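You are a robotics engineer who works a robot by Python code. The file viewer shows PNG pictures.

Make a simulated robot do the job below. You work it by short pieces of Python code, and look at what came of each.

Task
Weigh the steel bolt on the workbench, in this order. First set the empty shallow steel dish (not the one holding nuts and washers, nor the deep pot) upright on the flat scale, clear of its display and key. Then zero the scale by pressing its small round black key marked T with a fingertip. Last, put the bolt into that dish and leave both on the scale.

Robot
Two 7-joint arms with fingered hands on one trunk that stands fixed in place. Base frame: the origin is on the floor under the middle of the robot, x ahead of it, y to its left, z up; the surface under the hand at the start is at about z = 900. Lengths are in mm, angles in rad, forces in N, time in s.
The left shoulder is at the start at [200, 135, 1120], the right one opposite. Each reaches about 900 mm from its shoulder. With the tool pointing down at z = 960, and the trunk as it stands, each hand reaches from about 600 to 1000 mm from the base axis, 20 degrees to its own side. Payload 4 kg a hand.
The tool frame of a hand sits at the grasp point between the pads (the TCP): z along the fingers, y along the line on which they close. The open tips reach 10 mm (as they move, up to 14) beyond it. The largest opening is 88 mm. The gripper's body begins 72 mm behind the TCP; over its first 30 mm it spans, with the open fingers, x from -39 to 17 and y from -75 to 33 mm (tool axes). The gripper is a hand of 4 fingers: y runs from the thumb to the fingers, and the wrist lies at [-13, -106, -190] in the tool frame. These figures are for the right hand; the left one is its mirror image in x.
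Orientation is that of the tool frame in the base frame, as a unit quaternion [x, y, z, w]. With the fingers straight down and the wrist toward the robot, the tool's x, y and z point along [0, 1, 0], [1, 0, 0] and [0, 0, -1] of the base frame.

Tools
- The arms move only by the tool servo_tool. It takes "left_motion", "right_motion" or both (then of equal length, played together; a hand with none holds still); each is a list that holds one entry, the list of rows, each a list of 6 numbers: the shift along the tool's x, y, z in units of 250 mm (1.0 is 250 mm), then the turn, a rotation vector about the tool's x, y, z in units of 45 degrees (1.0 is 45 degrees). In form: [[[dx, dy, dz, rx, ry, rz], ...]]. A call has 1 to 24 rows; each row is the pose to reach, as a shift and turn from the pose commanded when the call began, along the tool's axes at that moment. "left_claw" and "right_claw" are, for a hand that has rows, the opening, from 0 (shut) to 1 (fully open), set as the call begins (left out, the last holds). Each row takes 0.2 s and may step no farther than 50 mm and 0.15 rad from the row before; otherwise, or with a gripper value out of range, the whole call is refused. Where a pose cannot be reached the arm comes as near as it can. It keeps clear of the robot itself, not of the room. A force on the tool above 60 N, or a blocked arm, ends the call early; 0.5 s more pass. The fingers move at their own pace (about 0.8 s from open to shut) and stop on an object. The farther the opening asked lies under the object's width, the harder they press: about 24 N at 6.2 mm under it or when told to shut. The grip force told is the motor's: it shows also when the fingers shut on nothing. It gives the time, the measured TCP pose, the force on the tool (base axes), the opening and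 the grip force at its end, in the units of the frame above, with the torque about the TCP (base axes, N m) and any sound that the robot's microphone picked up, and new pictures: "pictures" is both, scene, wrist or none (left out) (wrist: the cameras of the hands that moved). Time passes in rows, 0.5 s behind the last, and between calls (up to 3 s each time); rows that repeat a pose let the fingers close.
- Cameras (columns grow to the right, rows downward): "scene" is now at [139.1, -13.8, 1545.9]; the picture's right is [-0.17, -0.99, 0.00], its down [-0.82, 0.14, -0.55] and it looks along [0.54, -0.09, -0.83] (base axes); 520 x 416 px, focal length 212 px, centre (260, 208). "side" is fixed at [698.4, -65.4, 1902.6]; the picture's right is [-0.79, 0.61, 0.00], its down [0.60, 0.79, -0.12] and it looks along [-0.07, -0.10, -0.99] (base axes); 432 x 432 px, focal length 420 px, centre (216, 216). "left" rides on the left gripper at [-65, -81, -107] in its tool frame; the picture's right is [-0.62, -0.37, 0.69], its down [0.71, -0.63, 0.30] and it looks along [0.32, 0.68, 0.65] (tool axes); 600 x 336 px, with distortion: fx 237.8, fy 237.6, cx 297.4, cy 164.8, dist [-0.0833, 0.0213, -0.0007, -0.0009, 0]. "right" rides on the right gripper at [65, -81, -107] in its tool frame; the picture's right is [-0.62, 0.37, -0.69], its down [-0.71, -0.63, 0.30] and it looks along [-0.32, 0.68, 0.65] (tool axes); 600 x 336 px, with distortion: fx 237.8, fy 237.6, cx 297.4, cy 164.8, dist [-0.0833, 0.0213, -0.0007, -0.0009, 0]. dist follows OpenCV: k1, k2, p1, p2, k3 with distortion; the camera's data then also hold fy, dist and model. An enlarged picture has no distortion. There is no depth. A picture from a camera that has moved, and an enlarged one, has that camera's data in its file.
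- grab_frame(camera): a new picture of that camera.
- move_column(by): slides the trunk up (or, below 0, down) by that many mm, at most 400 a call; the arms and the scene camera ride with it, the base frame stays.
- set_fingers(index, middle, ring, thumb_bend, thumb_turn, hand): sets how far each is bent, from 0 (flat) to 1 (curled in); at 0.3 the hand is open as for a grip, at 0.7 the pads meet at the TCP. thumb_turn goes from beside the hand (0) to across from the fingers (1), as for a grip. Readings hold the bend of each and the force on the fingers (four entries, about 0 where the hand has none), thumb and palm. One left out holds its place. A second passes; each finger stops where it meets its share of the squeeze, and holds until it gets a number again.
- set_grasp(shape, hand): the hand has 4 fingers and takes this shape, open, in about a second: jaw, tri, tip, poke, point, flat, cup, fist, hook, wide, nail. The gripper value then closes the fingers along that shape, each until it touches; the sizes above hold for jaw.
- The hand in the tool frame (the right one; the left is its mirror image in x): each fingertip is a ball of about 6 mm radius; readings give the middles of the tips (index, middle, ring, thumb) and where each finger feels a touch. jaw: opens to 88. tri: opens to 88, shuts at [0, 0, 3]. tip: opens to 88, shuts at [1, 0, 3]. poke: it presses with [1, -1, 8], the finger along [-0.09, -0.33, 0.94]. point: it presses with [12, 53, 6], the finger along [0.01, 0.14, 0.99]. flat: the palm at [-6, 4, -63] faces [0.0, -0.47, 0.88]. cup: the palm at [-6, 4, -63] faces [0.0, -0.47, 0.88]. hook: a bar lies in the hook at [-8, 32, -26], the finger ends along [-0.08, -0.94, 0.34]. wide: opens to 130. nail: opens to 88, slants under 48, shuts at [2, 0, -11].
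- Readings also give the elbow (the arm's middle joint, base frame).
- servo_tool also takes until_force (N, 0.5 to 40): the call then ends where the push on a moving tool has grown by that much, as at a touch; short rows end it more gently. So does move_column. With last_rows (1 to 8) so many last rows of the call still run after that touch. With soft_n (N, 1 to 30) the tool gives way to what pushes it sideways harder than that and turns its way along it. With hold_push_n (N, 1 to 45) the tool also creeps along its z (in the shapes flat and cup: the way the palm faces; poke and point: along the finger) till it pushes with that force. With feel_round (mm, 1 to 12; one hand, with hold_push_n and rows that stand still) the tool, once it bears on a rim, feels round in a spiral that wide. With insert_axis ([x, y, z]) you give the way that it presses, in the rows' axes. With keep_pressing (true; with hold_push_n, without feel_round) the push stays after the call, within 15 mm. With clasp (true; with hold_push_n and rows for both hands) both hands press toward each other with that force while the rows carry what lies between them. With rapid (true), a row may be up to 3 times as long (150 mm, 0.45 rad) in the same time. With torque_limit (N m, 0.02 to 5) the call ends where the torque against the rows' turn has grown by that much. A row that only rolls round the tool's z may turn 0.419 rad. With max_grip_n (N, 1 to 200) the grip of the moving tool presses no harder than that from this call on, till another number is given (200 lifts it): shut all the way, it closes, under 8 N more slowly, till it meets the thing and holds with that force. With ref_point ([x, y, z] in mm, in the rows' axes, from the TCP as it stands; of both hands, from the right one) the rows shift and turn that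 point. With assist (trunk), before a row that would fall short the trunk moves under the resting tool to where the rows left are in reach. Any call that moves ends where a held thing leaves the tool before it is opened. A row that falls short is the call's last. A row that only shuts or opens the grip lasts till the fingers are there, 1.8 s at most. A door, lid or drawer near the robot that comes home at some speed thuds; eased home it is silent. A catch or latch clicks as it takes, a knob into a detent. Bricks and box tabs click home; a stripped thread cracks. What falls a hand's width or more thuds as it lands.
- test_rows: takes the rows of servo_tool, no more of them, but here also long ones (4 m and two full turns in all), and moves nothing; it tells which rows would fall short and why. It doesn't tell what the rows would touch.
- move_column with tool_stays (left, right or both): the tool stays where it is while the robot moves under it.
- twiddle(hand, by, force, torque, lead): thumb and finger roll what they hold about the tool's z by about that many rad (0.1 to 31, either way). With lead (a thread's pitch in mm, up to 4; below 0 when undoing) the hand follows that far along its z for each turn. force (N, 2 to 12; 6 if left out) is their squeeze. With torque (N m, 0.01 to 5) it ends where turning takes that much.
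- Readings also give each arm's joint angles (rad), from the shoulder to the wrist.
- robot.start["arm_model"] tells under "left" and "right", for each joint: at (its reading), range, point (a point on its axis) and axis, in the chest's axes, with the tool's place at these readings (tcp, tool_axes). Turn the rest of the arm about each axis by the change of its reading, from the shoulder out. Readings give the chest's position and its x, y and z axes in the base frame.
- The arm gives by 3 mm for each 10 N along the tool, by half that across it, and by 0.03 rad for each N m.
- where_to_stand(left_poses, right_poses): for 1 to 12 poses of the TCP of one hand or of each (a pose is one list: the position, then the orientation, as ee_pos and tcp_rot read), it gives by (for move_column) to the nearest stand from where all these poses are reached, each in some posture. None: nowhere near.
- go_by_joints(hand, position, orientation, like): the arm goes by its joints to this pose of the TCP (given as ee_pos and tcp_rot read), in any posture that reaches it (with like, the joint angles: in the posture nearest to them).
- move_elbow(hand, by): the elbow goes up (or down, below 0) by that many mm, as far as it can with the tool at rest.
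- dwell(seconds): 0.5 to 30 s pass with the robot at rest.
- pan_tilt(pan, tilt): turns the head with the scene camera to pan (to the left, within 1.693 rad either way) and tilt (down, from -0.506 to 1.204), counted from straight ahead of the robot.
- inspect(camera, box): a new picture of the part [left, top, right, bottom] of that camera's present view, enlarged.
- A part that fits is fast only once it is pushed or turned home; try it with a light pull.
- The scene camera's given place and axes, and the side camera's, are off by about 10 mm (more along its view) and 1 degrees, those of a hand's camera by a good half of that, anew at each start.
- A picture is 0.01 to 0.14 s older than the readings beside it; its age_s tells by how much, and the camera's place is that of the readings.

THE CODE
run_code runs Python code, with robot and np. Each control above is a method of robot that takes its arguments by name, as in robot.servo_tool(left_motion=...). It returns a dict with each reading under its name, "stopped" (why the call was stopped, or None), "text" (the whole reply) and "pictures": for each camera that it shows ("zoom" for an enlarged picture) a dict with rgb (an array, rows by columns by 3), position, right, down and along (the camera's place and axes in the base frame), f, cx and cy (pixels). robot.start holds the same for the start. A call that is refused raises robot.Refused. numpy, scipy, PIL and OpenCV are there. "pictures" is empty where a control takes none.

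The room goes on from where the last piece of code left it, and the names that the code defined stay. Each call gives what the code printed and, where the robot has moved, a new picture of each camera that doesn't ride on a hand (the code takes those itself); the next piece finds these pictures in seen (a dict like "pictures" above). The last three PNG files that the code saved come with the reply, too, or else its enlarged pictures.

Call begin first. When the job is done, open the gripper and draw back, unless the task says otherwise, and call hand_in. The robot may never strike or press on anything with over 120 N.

Request:
begin()

```text
The code runs in /workdir/runs/start0.
time_s: 0.0
left_ee_pos: [535.2, 96.9, 1240.6]
left_tcp_rot: [0.707, 0.708, -0.001, 0.001]
left_wrist_force: [-0.3, 0.0, 0.0]
left_wrist_torque: [0.06, 0.01, 0.0]
left_opening: 87.6
left_grip_force: 0.1
left_shape: jaw
left_bend: [0.3, 0.3, 0.3, 0.3, 0.97]
left_finger forces: [0.0, 0.0, 0.0, 0.0, 0.1, 0.0]
left_fingertips: [[-5.1, 48.1, 1.8], [8.9, 50.4, 3.1], [23.0, 48.9, -0.1], [0.3, -49.4, 2.0]]
left_joint angles: [-0.023, -0.354, 0.063, 2.168, -0.049, 0.686, 0.115]
left_elbow: [107.8, 137.9, 1469.1]
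right_ee_pos: [432.6, -331.0, 1238.4]
right_tcp_rot: [0.707, 0.707, 0.0, 0.0]
right_wrist_force: [-0.5, 0.1, 0.1]
right_wrist_torque: [0.0, -0.03, -0.02]
right_opening: 87.7
right_grip_force: 0.0
right_shape: jaw
right_bend: [0.3, 0.3, 0.3, 0.3, 0.97]
right_finger forces: [0.1, 0.1, 0.0, 0.0, 0.0, 0.0]
right_fingertips: [[5.0, 48.7, 1.5], [-8.9, 50.3, 2.6], [-23.2, 50.0, 0.4], [-0.5, -49.7, 1.1]]
right_joint angles: [-0.084, -0.499, -0.73, 2.138, 0.079, 0.862, -0.707]
right_elbow: [53.5, -171.2, 1449.5]
trunk travel left (down, up): [-575.0, 195.0]
chest position: [201.3, -0.3, 1120.2]
chest axes: [[1.0, 0.0, -0.0008], [0.0, 1.0, 0.0002], [0.0008, -0.0002, 1.0]]
head pan, tilt: [-0.171, 0.984]
at 0 s; pictures: scene, side
```

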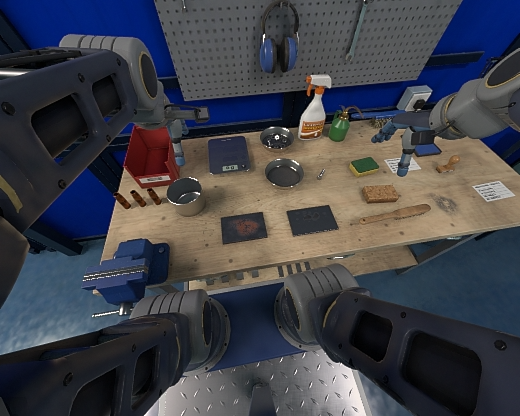

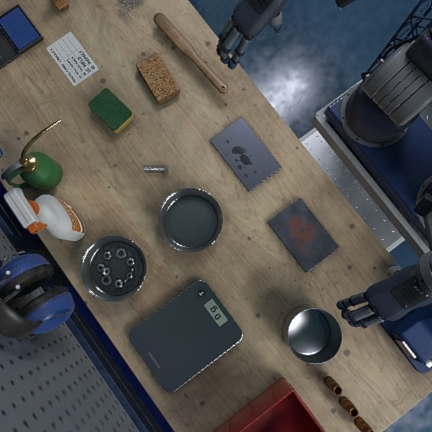

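```python
from PIL import Image
import json
print(robot.start.keys())
for k,v in robot.start['pictures'].items():
    print(k,{a:b for a,b in v.items() if a!='rgb'})
print(robot.start['arm_model'])
def save(p,name): Image.fromarray(np.asarray(p['rgb']).astype(np.uint8)).save(name)
r=robot.inspect(camera='side',box=[110,150,270,400]); z=r['pictures']['zoom']; save(z,'a.png'); print(r['text']); print({a:b for a,b in z.items() if a!='rgb'}, z['rgb'].shape)
r=robot.inspect(camera='scene',box=[195,115,345,205]); z=r['pictures']['zoom']; save(z,'b.png'); print({a:b for a,b in z.items() if a!='rgb'}, z['rgb'].shape)
```

```text
dict_keys(['stopped', 'text', 'time_s', 'left_ee_pos', 'left_tcp_rot', 'left_wrist_force', 'left_wrist_torque', 'left_opening', 'left_grip_force', 'left_shape', 'left_bend', 'left_finger forces', 'left_fingertips', 'left_joint angles', 'left_elbow', 'right_ee_pos', 'right_tcp_rot', 'right_wrist_force', 'right_wrist_torque', 'right_opening', 'right_grip_force', 'right_shape', 'right_bend', 'right_finger forces', 'right_fingertips', 'right_joint angles', 'right_elbow', 'trunk travel left (down, up)', 'chest position', 'chest axes', 'head pan, tilt', 'pictures', 'arm_model'])
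scene {'position': array([ 139.1,  -13.8, 1545.9]), 'right': array([-0.171 , -0.9853,  0.    ]), 'down': array([-0.8214,  0.1426, -0.5523]), 'along': array([ 0.5441, -0.0944, -0.8337]), 'f': 212.0, 'cx': 260.0, 'cy': 208.0, 'age_s': 0.08}
right {'position': array([ 353.8, -265.9, 1347.5]), 'right': array([ 0.3683, -0.6198,  0.6929]), 'down': array([-0.631 , -0.7141, -0.3032]), 'along': array([ 0.6828, -0.3256, -0.6541]), 'f': 237.8, 'cx': 297.4, 'cy': 164.8, 'fy': 237.6, 'dist': array([-0.0833,  0.0213, -0.0007, -0.0009,  0.    ]), 'model': 'radial', 'age_s': 0.103}
left {'position': array([ 453. ,   31.6, 1347. ]), 'right': array([-0.3688, -0.6208, -0.6919]), 'down': array([-0.6304,  0.7141, -0.3046]), 'along': array([ 0.6832,  0.3238, -0.6546]), 'f': 237.8, 'cx': 297.4, 'cy': 164.8, 'fy': 237.6, 'dist': array([-0.0833,  0.0213, -0.0007, -0.0009,  0.    ]), 'model': 'radial', 'age_s': 0.072}
side {'position': array([ 698.4,  -65.4, 1902.6]), 'right': array([-0.7934,  0.6086,  0.    ]), 'down': array([ 0.6041,  0.7875, -0.1224]), 'along': array([-0.0745, -0.0971, -0.9925]), 'f': 419.8, 'cx': 216.0, 'cy': 216.0, 'age_s': 0.096}
{'left': {'at': [-0.02251, -0.35517, 0.06231, 2.167, -0.04939, 0.68609, 0.11589], 'range': [[-2.16421, 2.16421], [-1.46608, 2.05949], [-2.56563, 2.56563], [0.03491, 2.56563], [-2.86234, 2.86234], [-2.00713, 2.00713], [-3.00197, 3.00197]], 'point': [[-0.8, 135.1, -149.6], [-0.9, 135.2, 0.4], [-38.6, 136.0, 101.8], [-91.9, 135.0, 351.1], [15.9, 126.0, 362.7], [226.3, 110.0, 310.8], [268.5, 110.0, 255.0]], 'axis': [[-0.0008, 0.0002, 1.0], [0.0224, 0.9997, -0.0001], [0.3484, -0.0079, -0.9373], [0.0807, 0.9965, 0.0216], [-0.9684, 0.0733, 0.2384], [0.0923, 0.9933, 0.0695], [-0.6025, 0.0001, 0.7981]], 'slides': [False, False, False, False, False, False, False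], 'tcp': [332.4, 97.4, 121.1], 'tool_axes': [[0.0, 1.0, -0.0002], [1.0, 0.0, 0.0009], [0.0009, -0.0002, -1.0]]}, 'right': {'at': [-0.0843, -0.49847, -0.73007, 2.13785, 0.07819, 0.86307, -0.70633], 'range': [[-2.16421, 2.16421], [-1.46608, 2.05949], [-2.56563, 2.56563], [0.03491, 2.56563], [-2.86234, 2.86234], [-2.00713, 2.00713], [-3.00197, 3.00197]], 'point': [[-0.8, -134.9, -149.5], [-0.9, -134.8, 0.5], [-52.5, -139.2, 95.4], [-146.6, -171.8, 330.1], [-60.1, -235.6, 347.1], [125.3, -342.6, 310.1], [167.5, -342.6, 254.2]], 'axis': [[0.0008, -0.0002, -1.0], [-0.0842, 0.9964, -0.0002], [-0.477, -0.0401, 0.878], [0.5207, 0.7918, 0.3191], [0.8534, -0.4925, -0.1706], [0.5174, 0.7612, 0.391], [0.6025, 0.0004, -0.7981]], 'slides': [False, False, False, False, False, False, False], 'tcp': [231.4, -329.9, 120.4], 'tool_axes': [[-0.0007, 1.0, 0.0], [1.0, 0.0007, 0.0009], [0.0009, 0.0, -1.0]]}}
1.73 times; it has an f, cx and cy of its own
{'position': array([ 698.4,  -65.4, 1902.6]), 'right': array([-0.7934,  0.6086,  0.    ]), 'down': array([ 0.6041,  0.7875, -0.1224]), 'along': array([-0.0745, -0.0971, -0.9925]), 'f': 725.4, 'cx': 260.9, 'cy': 114.0, 'age_s': 0.096} (432, 432, 3)
{'position': array([ 139.1,  -13.8, 1545.9]), 'right': array([-0.171 , -0.9853,  0.    ]), 'down': array([-0.8214,  0.1426, -0.5523]), 'along': array([ 0.5441, -0.0944, -0.8337]), 'f': 734.8, 'cx': 225.3, 'cy': 374.4, 'age_s': 0.08} (416, 520, 3)
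at 0 s; pictures: a.png, b.png
```

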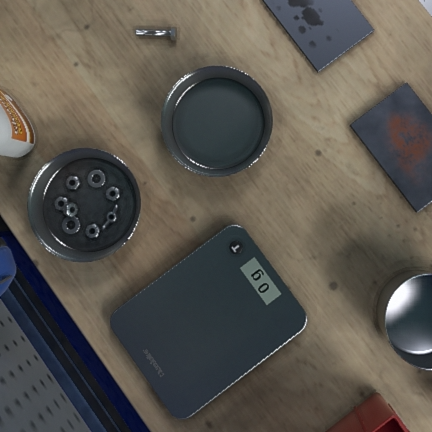

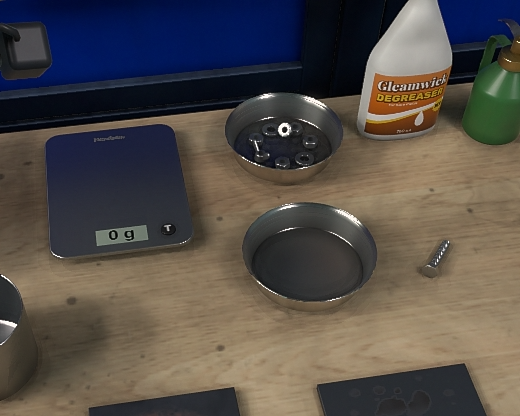

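```python
import cv2
from scipy.spatial.transform import Rotation as Rot
np.set_printoptions(precision=2,suppress=True,linewidth=160)
def ray(p,u,v):
    if 'dist' in p and p.get('dist') is not None:
        K=np.array([[p['f'],0,p['cx']],[0,p.get('fy',p['f']),p['cy']],[0,0,1]])
        x,y=cv2.undistortPoints(np.array([[[u,v]]],float),K,np.array(p['dist'],float))[0,0]
    else:
        x=(u-p['cx'])/p['f']; y=(v-p['cy'])/p['f']
    d=np.array(p['along'])+x*np.array(p['right'])+y*np.array(p['down'])
    return np.array(p['position'],float),d/np.linalg.norm(d)
def onz(p,u,v,z):
    o,d=ray(p,u,v); return o+d*(z-o[2])/d[2]
def proj(p,X):
    X=np.array(X,float)-p['position']; x=X@p['right']/(X@p['along']); y=X@p['down']/(X@p['along'])
    if 'dist' in p and p.get('dist') is not None:
        k1,k2,p1,p2,k3=p['dist']; r2=x*x+y*y; s=1+k1*r2+k2*r2*r2
        x,y=x*s+2*p1*x*y+p2*(r2+2*x*x), y*s+p1*(r2+2*y*y)+2*p2*x*y
    return np.array([p['cx']+p['f']*x,p['cy']+p.get('fy',p['f'])*y])
def tri(*obs):
    A=np.zeros((3,3));b=np.zeros(3);R=[]
    for p,u,v in obs:
        o,d=ray(p,u,v);M=np.eye(3)-np.outer(d,d);A+=M;b+=M@o;R.append((o,M))
    X=np.linalg.solve(A,b); return X,[round(float(np.linalg.norm(M@(X-o))),1) for o,M in R]
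def zoom(cam,box,name,up=2):
    z=robot.inspect(camera=cam,box=box)['pictures']['zoom']
    im=Image.fromarray(np.asarray(z['rgb']).astype(np.uint8))
    im.resize((im.width*up,im.height*up),Image.LANCZOS).save(name)
    z=dict(z); z['f']*=up; z['cx']=z['cx']*up+(up-1)/2; z['cy']=z['cy']*up+(up-1)/2
    z['rgb']=np.array(Image.open(name))
    return z
s1=zoom('side',[135,155,235,255],'a.png')
s2=zoom('side',[122,270,252,400],'b.png')
c1=zoom('scene',[200,115,335,200],'c.png')
```

```text
at 0 s; pictures: a.png, b.png, c.png
```

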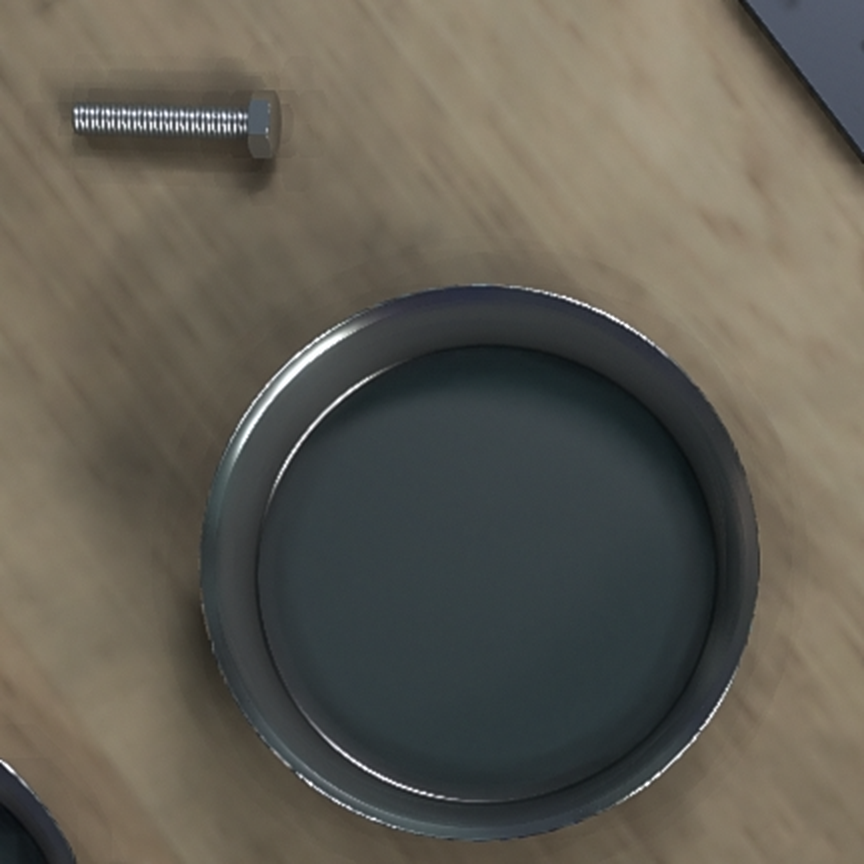

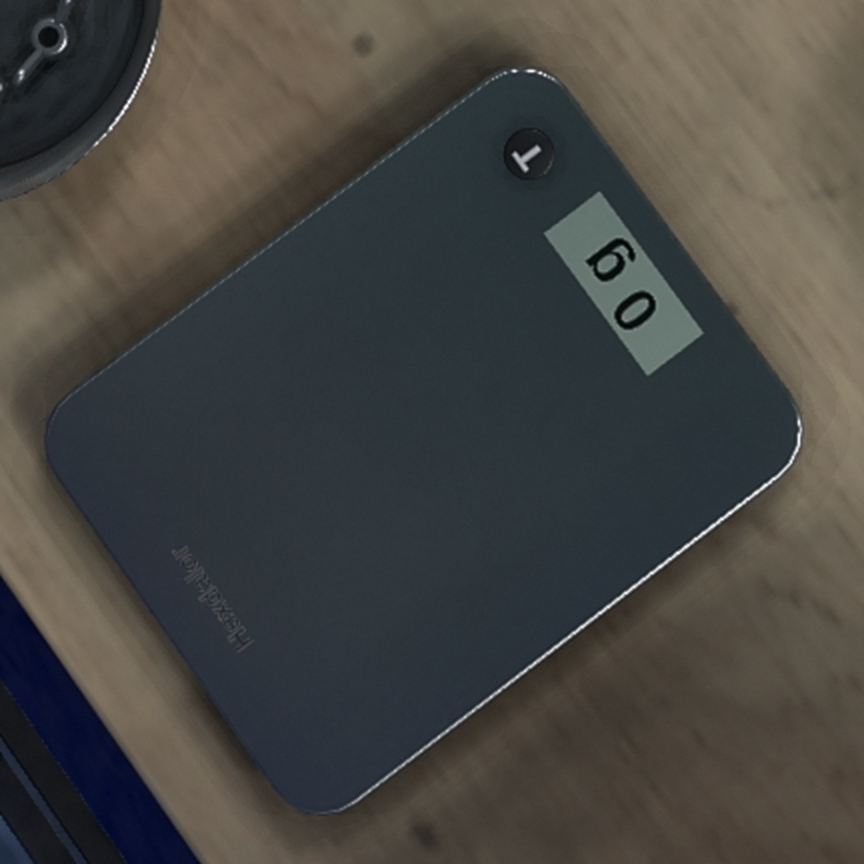

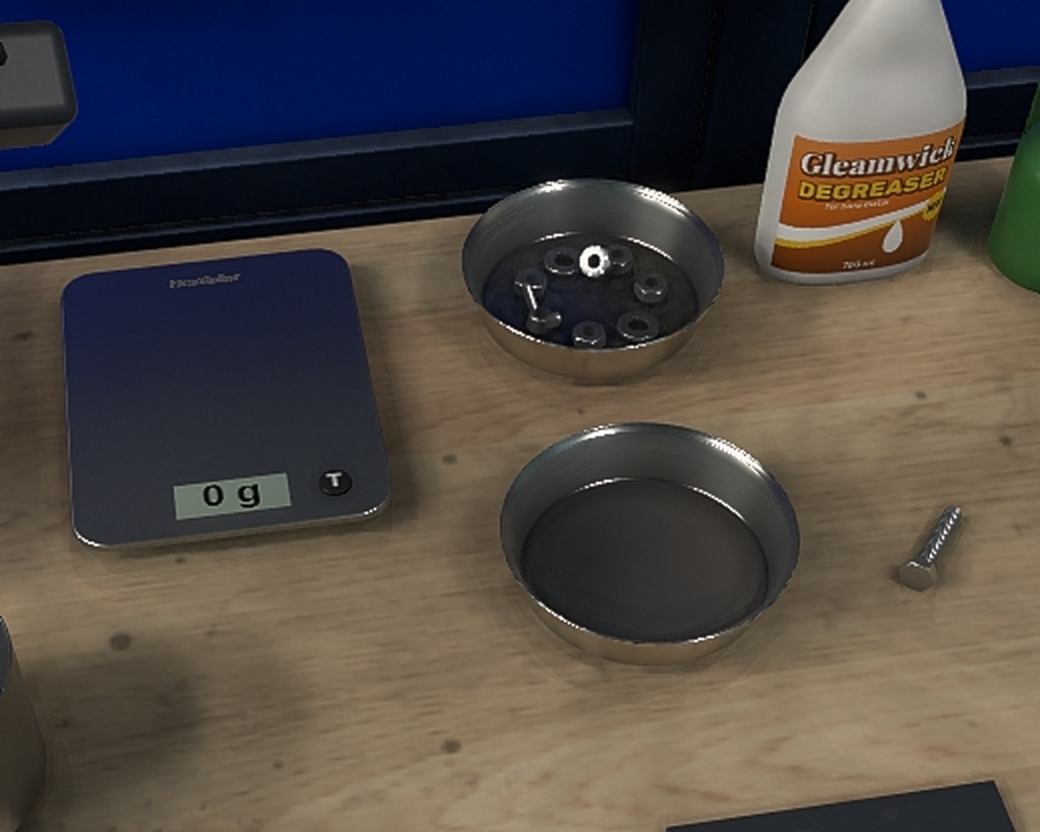

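```python
print('key',tri((s2,528,154),(c1,335,482)))
for a,b in [((600,192),(291,506)),((543,232),(288,473)),((648,376),(174,486)),((704,333),(177,520))]:
    print('disp',tri((s2,*a),(c1,*b)))
print('logo',tri((s2,211,598),(c1,205,280)))
print('knot',tri((s2,363,43),(c1,450,459)))
print('bolt tip',tri((s1,74,119),(c1,953,512)))
print('bolt head',tri((s1,272,124),(c1,917,575)))
print('dish rim c',tri((s1,480,562),(c1,650,531)))
print('dish bottom c',tri((s1,487,573),(c1,645,565)))
for z in (900,930,940):
    print(z,[onz(s1,*q,z) for q in [(200,562),(760,562),(480,284),(480,841)]])
print([onz(s2,*q,915) for q in [(530,45),(825,440),(315,835),(25,440)]])
S0=robot.start['pictures']['side']; C0=robot.start['pictures']['scene']
print('pot',tri((S0,314,336),(C0,184,190)))
print('full dish',tri((S0,113,269),(C0,277,137)))
print('spray top',tri((S0,20,208),(C0,318,78)))
```

```text
key (array([759.64, -46.54, 922.69]), [6.5, 6.5])
disp (array([747.86, -21.41, 921.32]), [6.9, 6.9])
disp (array([771.72, -22.58, 921.53]), [6.9, 6.9])
disp (array([772.75,  37.82, 921.48]), [6.9, 6.9])
disp (array([748.73,  38.16, 920.82]), [7.0, 7.0])
logo (array([935.37,   6.72, 921.53]), [6.1, 6.1])
knot (array([ 783.47, -112.18,  905.08]), [6.3, 6.3])
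bolt tip (array([ 691.07, -365.55,  913.18]), [6.1, 6.1])
bolt head (array([ 648.28, -329.83,  918.14]), [6.4, 6.4])
dish rim c (array([ 677.17, -194.37,  944.91]), [7.1, 7.1])
dish bottom c (array([ 676.96, -194.04,  920.22]), [7.2, 7.2])
900 [array([ 739.45, -240.51,  900.  ]), array([ 615.85, -145.71,  900.  ]), array([ 630.29, -255.81,  900.  ]), array([ 724.29, -131.37,  900.  ])]
930 [array([ 738.22, -235.27,  930.  ]), array([ 618.32, -143.31,  930.  ]), array([ 632.33, -250.11,  930.  ]), array([ 723.51, -129.39,  930.  ])]
940 [array([ 737.81, -233.53,  940.  ]), array([ 619.14, -142.5 ,  940.  ]), array([ 633.01, -248.21,  940.  ]), array([ 723.25, -128.74,  940.  ])]
[array([737.42, -69.37, 915.  ]), array([738.34,  99.7 , 915.  ]), array([955.59,  97.19, 915.  ]), array([956.98, -68.02, 915.  ])]
pot (array([621.19, 168.87, 985.38]), [6.6, 6.6])
full dish (array([ 883.66, -211.43,  946.5 ]), [6.6, 6.6])
spray top (array([ 910.36, -361.2 , 1164.43]), [0.4, 0.4])
at 0 s; pictures: none, as the robot has not moved
```

```python
last=dict(robot.start)
def upd(r):
    global last
    for k,v in r.items(): last[k]=v
    return r
def pose(h='right'):
    return np.array(last[h+'_ee_pos'],float),Rot.from_quat(last[h+'_tcp_rot'])
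RD=Rot.from_matrix(np.array([[0,1,0],[1,0,0],[0,0,-1]]).T)
def yaw(deg): return Rot.from_euler('z',deg,degrees=True)*RD
def mkrows(P,R=None,h='right',step=35,astep=0.1,hold=0,n=None):
    p0,r0=pose(h)
    if R is None: R=r0
    d=r0.inv().apply(np.array(P,float)-p0); w=(r0.inv()*R).as_rotvec()
    if n is None: n=int(max(1,np.ceil(np.linalg.norm(d)/step),np.ceil(np.linalg.norm(w)/astep)))
    rows=[list(map(float,np.r_[d*(i/n)/250,w*(i/n)/(np.pi/4)])) for i in range(1,n+1)]
    rows+= [rows[-1]]*hold
    return rows
def show(r,h='right'):
    print('t',r.get('time_s'),'stop',r.get('stopped'),'| pos',r[h+'_ee_pos'],'rot',r[h+'_tcp_rot'],'F',r[h+'_wrist_force'],'T',r[h+'_wrist_torque'],'open',r[h+'_opening'],'grip',r[h+'_grip_force'],'ff',r[h+'_finger forces'])
    for l in r['text'].split('\n'):
        if any(s in l.lower() for s in ['sound','short','touch','heard','click','thud','stop']): print('   >',l)
def move(P,R=None,h='right',step=35,astep=0.1,hold=0,claw=None,n=None,**kw):
    rows=mkrows(P,R,h,step,astep,hold,n)
    assert len(rows)<=24,len(rows)
    a={h+'_motion':[rows]}
    if claw is not None: a[h+'_claw']=claw
    r=upd(robot.servo_tool(**a,**kw)); show(r,h); return r
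def test(P,R=None,h='right'):
    r=robot.test_rows(**{h+'_motion':[mkrows(P,R,h)]}); print(r['text'])
def grab(cam,name=None,up=2):
    p=robot.grab_frame(camera=cam)['pictures'][cam]
    if name:
        im=Image.fromarray(np.asarray(p['rgb']).astype(np.uint8)); im.resize((im.width*up,im.height*up),Image.LANCZOS).save(name)
    return p
test([600,-195,1060],RD)
for P in ([600,-195,925],[790,15,945],[790,15,1020],[760,-46,925],[670,-348,905]):
    print(P,robot.where_to_stand(right_poses=[list(map(float,P))+list(map(float,RD.as_quat()))])['text'])
```

```text
every row is in reach
right fingertips at the last pose, as now bent (base frame): [[649.0, -189.0, 1059.0], [650.0, -203.0, 1058.0], [650.0, -217.0, 1061.0], [550.0, -194.0, 1060.0]]
[600, -195, 925] by: 0.0
[790, 15, 945] by: -100.0
[790, 15, 1020] by: -100.0
[760, -46, 925] by: 0.0
[670, -348, 905] by: 0.0
at 0 s; pictures: scene, side
```

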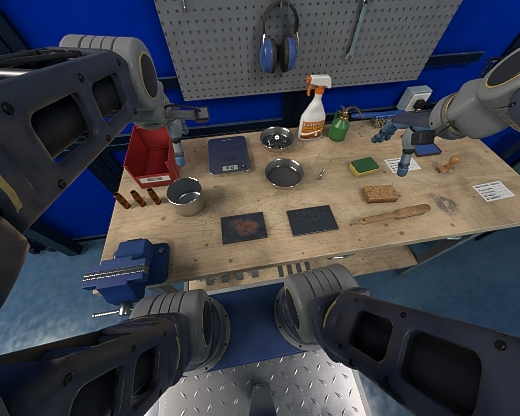

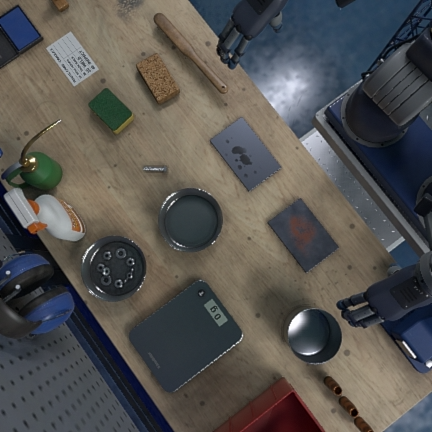

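```python
test([450,330,1300],RD,'left')
r=move([450,330,1300],RD,'left')
r=upd(robot.move_column(by=-110)); print(r['text'])
test([600,-195,1060],RD)
r=move([600,-195,1060],RD,hold=1)
w1=grab('right','a.png')
```

```text
every row is in reach
left fingertips at the last pose, as now bent (base frame): [[497.0, 325.0, 1299.0], [499.0, 339.0, 1298.0], [499.0, 353.0, 1301.0], [398.0, 330.0, 1300.0]]
t 2.6 stop None | pos [447.4, 331.3, 1299.4] rot [0.707, 0.708, -0.001, 0.0] F [1.1, 0.4, -0.1] T [0.0, 0.02, -0.01] open 87.6 grip 0.1 ff [0.0, 0.0, 0.0, 0.1, 0.1, 0.0]
time_s: 4.5
left_ee_pos: [445.9, 331.8, 1190.5]
left_tcp_rot: [0.707, 0.708, -0.001, 0.0]
left_wrist_force: [-0.2, 0.3, 0.6]
left_wrist_torque: [-0.01, 0.04, -0.03]
left_opening: 87.6
left_grip_force: 0.1
left_shape: jaw
left_bend: [0.3, 0.3, 0.3, 0.3, 0.97]
left_finger forces: [0.1, 0.0, 0.0, 0.0, 0.0, 0.1]
left_fingertips: [[-5.1, 48.1, 1.8], [8.9, 50.4, 3.1], [23.0, 48.9, -0.1], [0.3, -49.4, 2.0]]
left_joint angles: [-0.148, -0.471, -0.709, 1.936, 0.049, 1.021, -0.606]
left_elbow: [68.5, 176.2, 1343.5]
right_ee_pos: [432.5, -330.8, 1130.6]
right_tcp_rot: [0.706, 0.708, 0.0, -0.001]
right_wrist_force: [-0.4, -0.6, -1.0]
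right_wrist_torque: [0.0, 0.03, 0.0]
right_opening: 87.7
right_grip_force: 0.1
right_shape: jaw
right_bend: [0.3, 0.3, 0.3, 0.3, 0.97]
right_finger forces: [0.1, 0.1, 0.1, 0.0, 0.0, 0.1]
right_fingertips: [[5.0, 48.7, 1.5], [-8.9, 50.3, 2.6], [-23.2, 50.0, 0.4], [-0.5, -49.7, 1.1]]
right_joint angles: [-0.082, -0.497, -0.728, 2.135, 0.079, 0.867, -0.707]
right_elbow: [53.6, -171.6, 1342.0]
trunk travel left (down, up): [-465.0, 305.0]
chest position: [200.4, -0.1, 1008.6]
chest axes: [[1.0, 0.0, -0.0007], [0.0, 1.0, 0.0], [0.0007, 0.0, 1.0]]
head pan, tilt: [-0.171, 0.984]
every row is in reach
right fingertips at the last pose, as now bent (base frame): [[649.0, -190.0, 1057.0], [650.0, -204.0, 1056.0], [650.0, -218.0, 1059.0], [550.0, -195.0, 1058.0]]
t 7.1 stop None | pos [600.3, -196.1, 1058.8] rot [0.707, 0.707, 0.0, -0.001] F [0.8, -0.5, -0.2] T [0.0, -0.01, -0.03] open 87.7 grip 0.1 ff [0.0, 0.0, 0.0, 0.0, 0.0, 0.0]
at 7 s; pictures: scene, side, a.png
```

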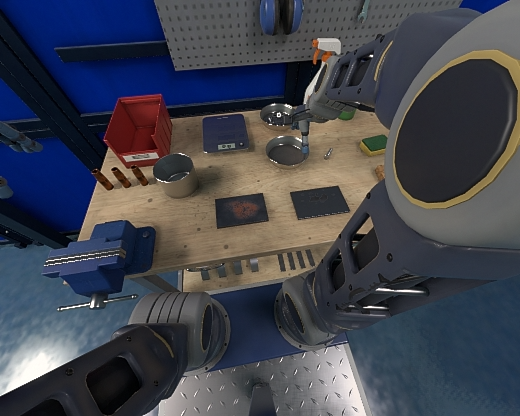

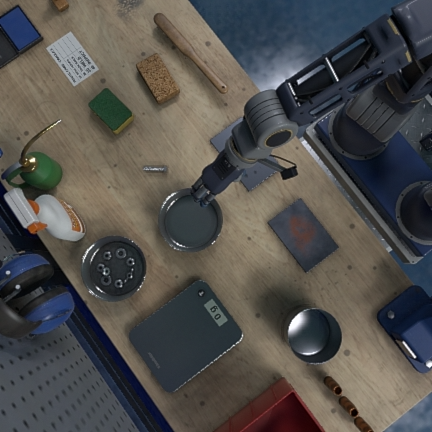

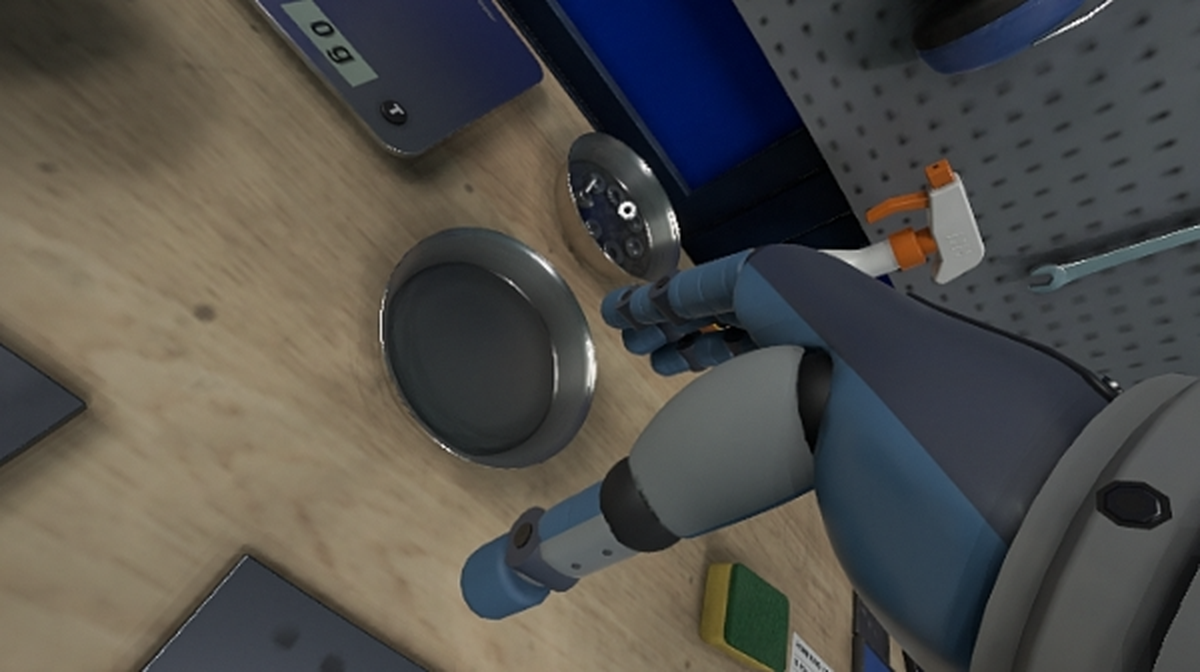

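```python
views=[]
def view(name=None,h='right'):
    p=grab(h,name); p=dict(p); p['tcp']=pose(h); p['tips']=np.array(last[h+'_fingertips']); views.append(p); return p
w1=view()
r=move([600,-195,1060],RD,claw=0.0,hold=5,max_grip_n=10); print(r['right_fingertips'],r['right_bend'])
w2=view('a.png')
zz=zoom('right',[200,80,420,300],'b.png')
pp=proj(C0,[600,-195,1060]); 
sc=grab('scene'); q=proj(sc,[600,-195,1090]); print(q)
zz2=zoom('scene',[int(q[0]-45),int(q[1]-40),int(q[0]+45),int(q[1]+40)],'c.png')
```

```text
t 8.8 stop None | pos [600.6, -194.7, 1060.7] rot [0.707, 0.707, 0.0, -0.001] F [-0.8, 0.3, 0.2] T [0.02, -0.01, 0.01] open 45.4 grip 0.1 ff [0.0, 0.0, 0.0, 0.0, 0.0, 0.0]
[[4.6, 29.1, 4.2], [-9.1, 27.8, 3.6], [-22.4, 27.1, -0.1], [-0.1, -29.3, 1.9]] [0.49, 0.5, 0.51, 0.49, 1.0]
[298.15 126.6 ]
at 10 s; pictures: scene, side, a.png, b.png, c.png
```

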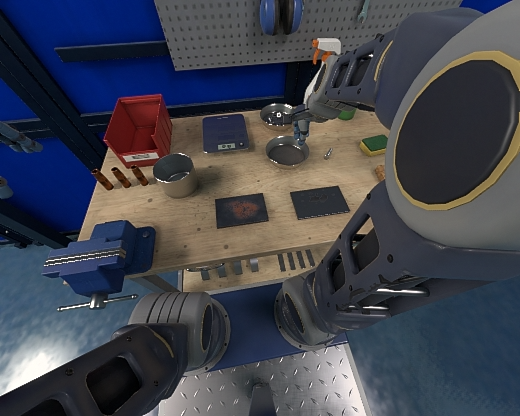

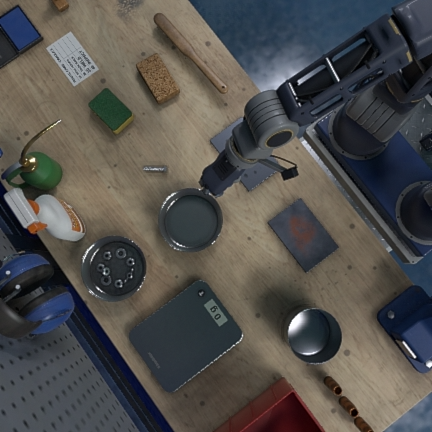

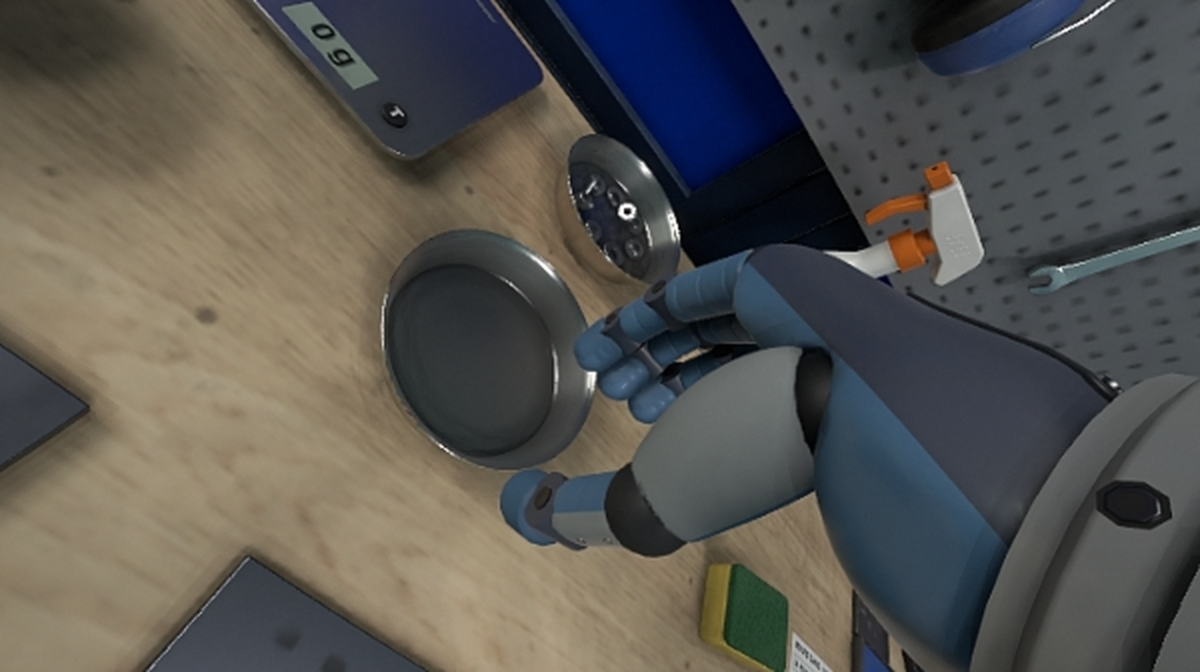

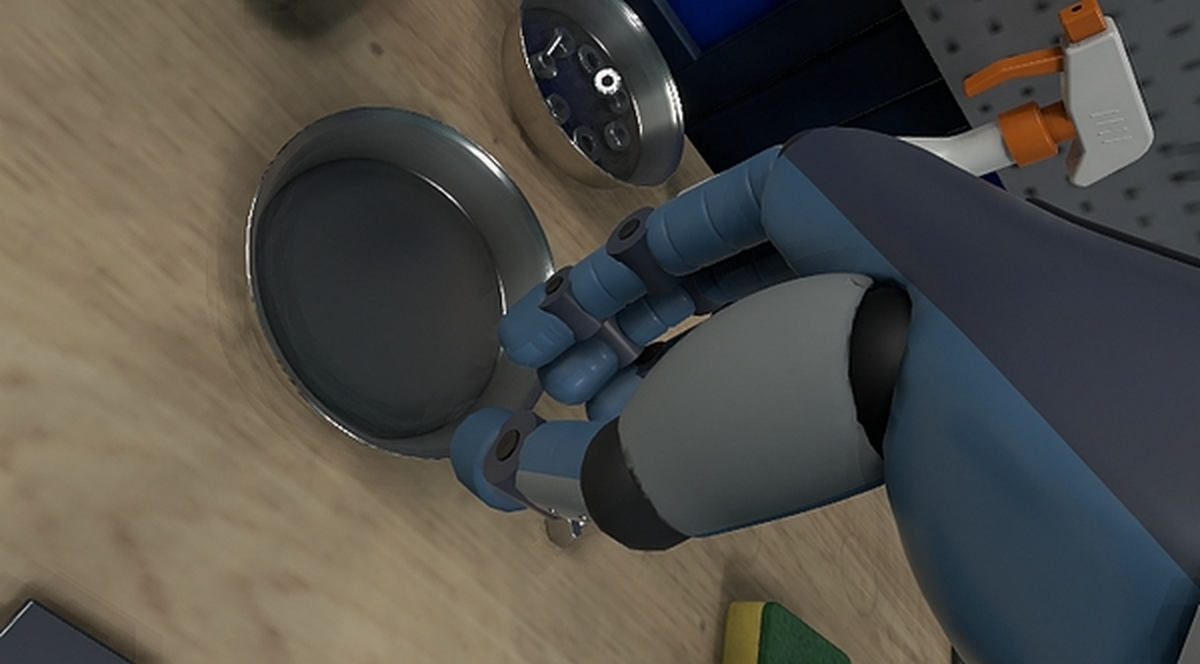

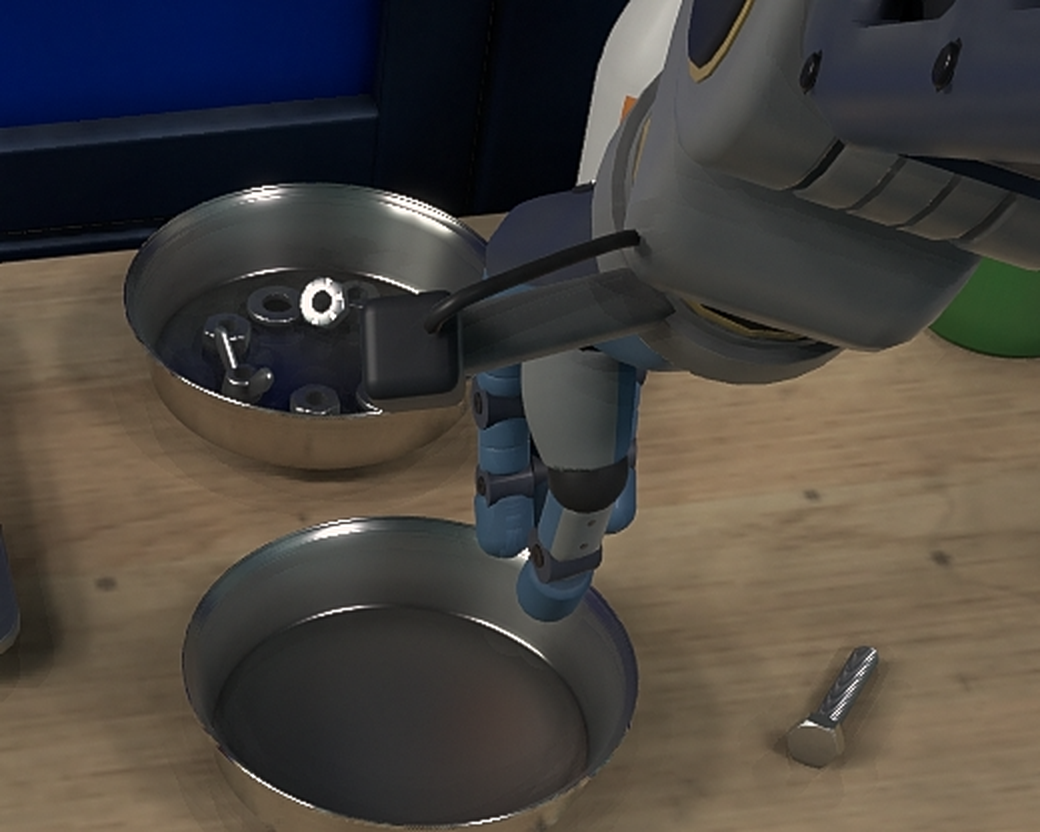

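```python
test([660,-150,1050],yaw(60))
r=move([660,-150,1050],yaw(60),claw=0.0,hold=3); print(r['right_fingertips'],r['right_bend'],r['right_joint angles'])
w3=view('a.png')
sc=grab('scene'); q=proj(sc,[660,-150,1090]); print(q)
zz2=zoom('scene',[int(q[0]-35),int(q[1]-30),int(q[0]+35),int(q[1]+30)],'c.png')
```

```text
every row is in reach
right fingertips at the last pose, as now bent (base frame): [[658.0, -141.0, 1046.0], [671.0, -148.0, 1046.0], [683.0, -155.0, 1050.0], [653.0, -160.0, 1047.0]]
t 13.0 stop None | pos [659.5, -150.0, 1049.5] rot [0.259, 0.966, -0.001, 0.003] F [0.5, 0.2, -0.3] T [-0.02, -0.01, 0.01] open 0.1 grip 10.2 ff [0.1, 0.0, 0.0, 0.0, 0.1, 0.1]
[[6.2, 1.7, 3.0], [-9.1, 1.0, 3.0], [-22.9, 2.1, -0.2], [0.2, -2.3, 1.7]] [0.71, 0.71, 0.71, 0.7, 1.0] [-0.136, 0.284, -0.487, 1.773, 0.864, 1.138, -1.766]
[276.5  114.99]
at 13 s; pictures: scene, side, a.png, c.png
```

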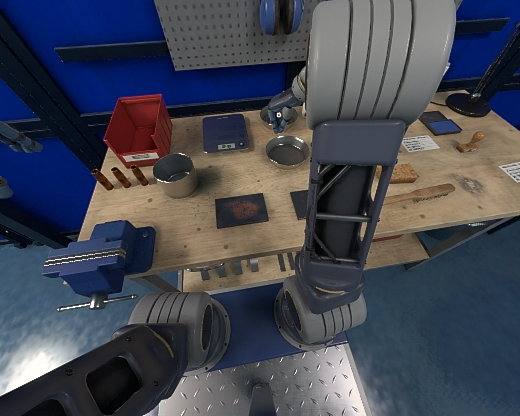

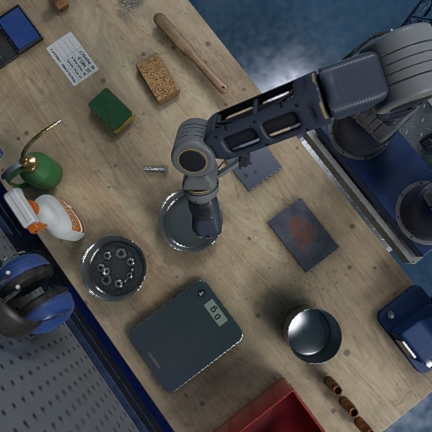

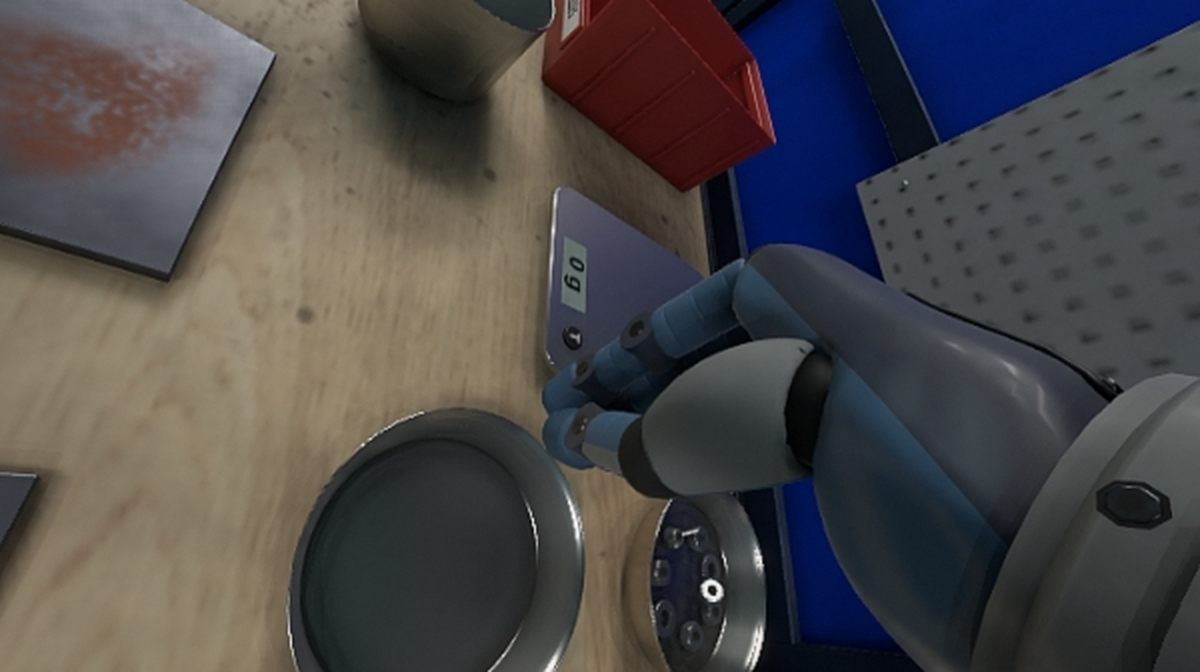

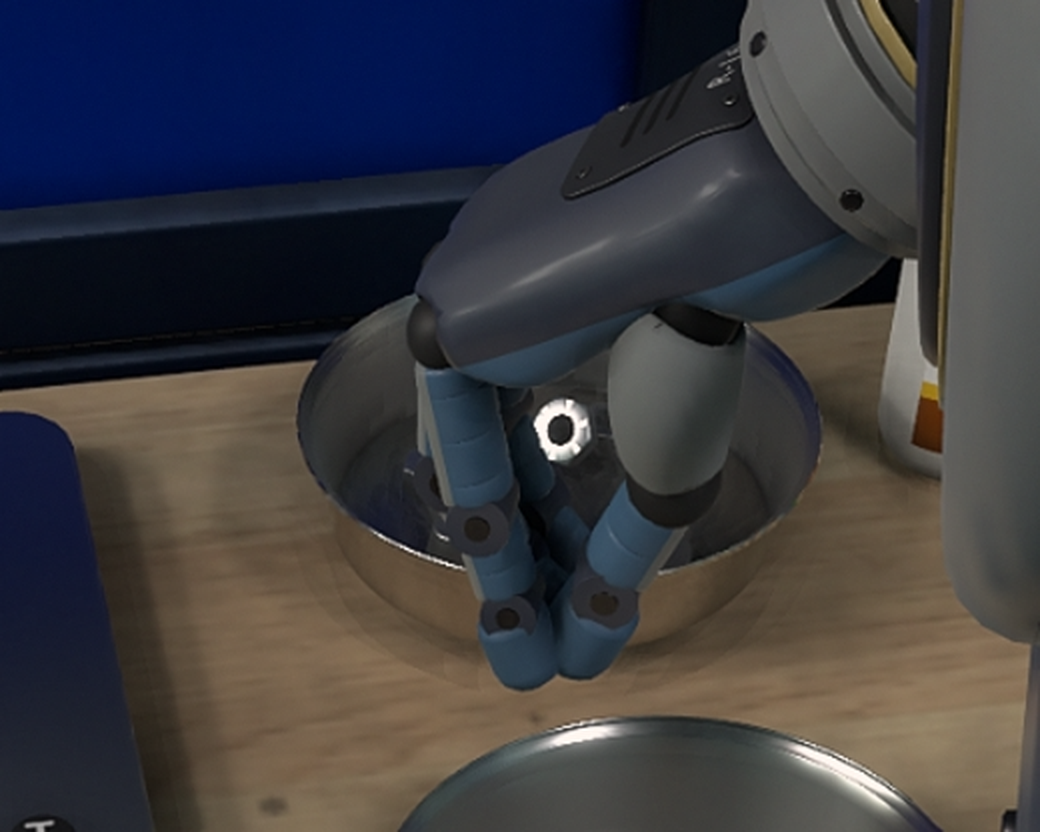

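```python
r=move([640,-60,1040],yaw(0),claw=1.0,hold=3,max_grip_n=200)
w4=view('a.png')
r=move([575,-210,1000],yaw(10),hold=3)
w5=view('b.png')
```

```text
t 15.9 stop None | pos [639.7, -58.5, 1040.5] rot [0.709, 0.706, -0.002, -0.001] F [-0.1, -0.2, 0.2] T [-0.01, -0.01, 0.03] open 81.6 grip 0.0 ff [0.0, 0.1, 0.0, 0.0, 0.0, 0.0]
t 18.6 stop None | pos [576.4, -210.0, 1000.7] rot [0.642, 0.767, 0.003, -0.001] F [0.1, 0.1, -0.9] T [0.01, -0.01, 0.02] open 81.6 grip 0.0 ff [0.0, 0.1, 0.1, 0.0, 0.1, 0.1]
at 19 s; pictures: scene, side, a.png, b.png
```

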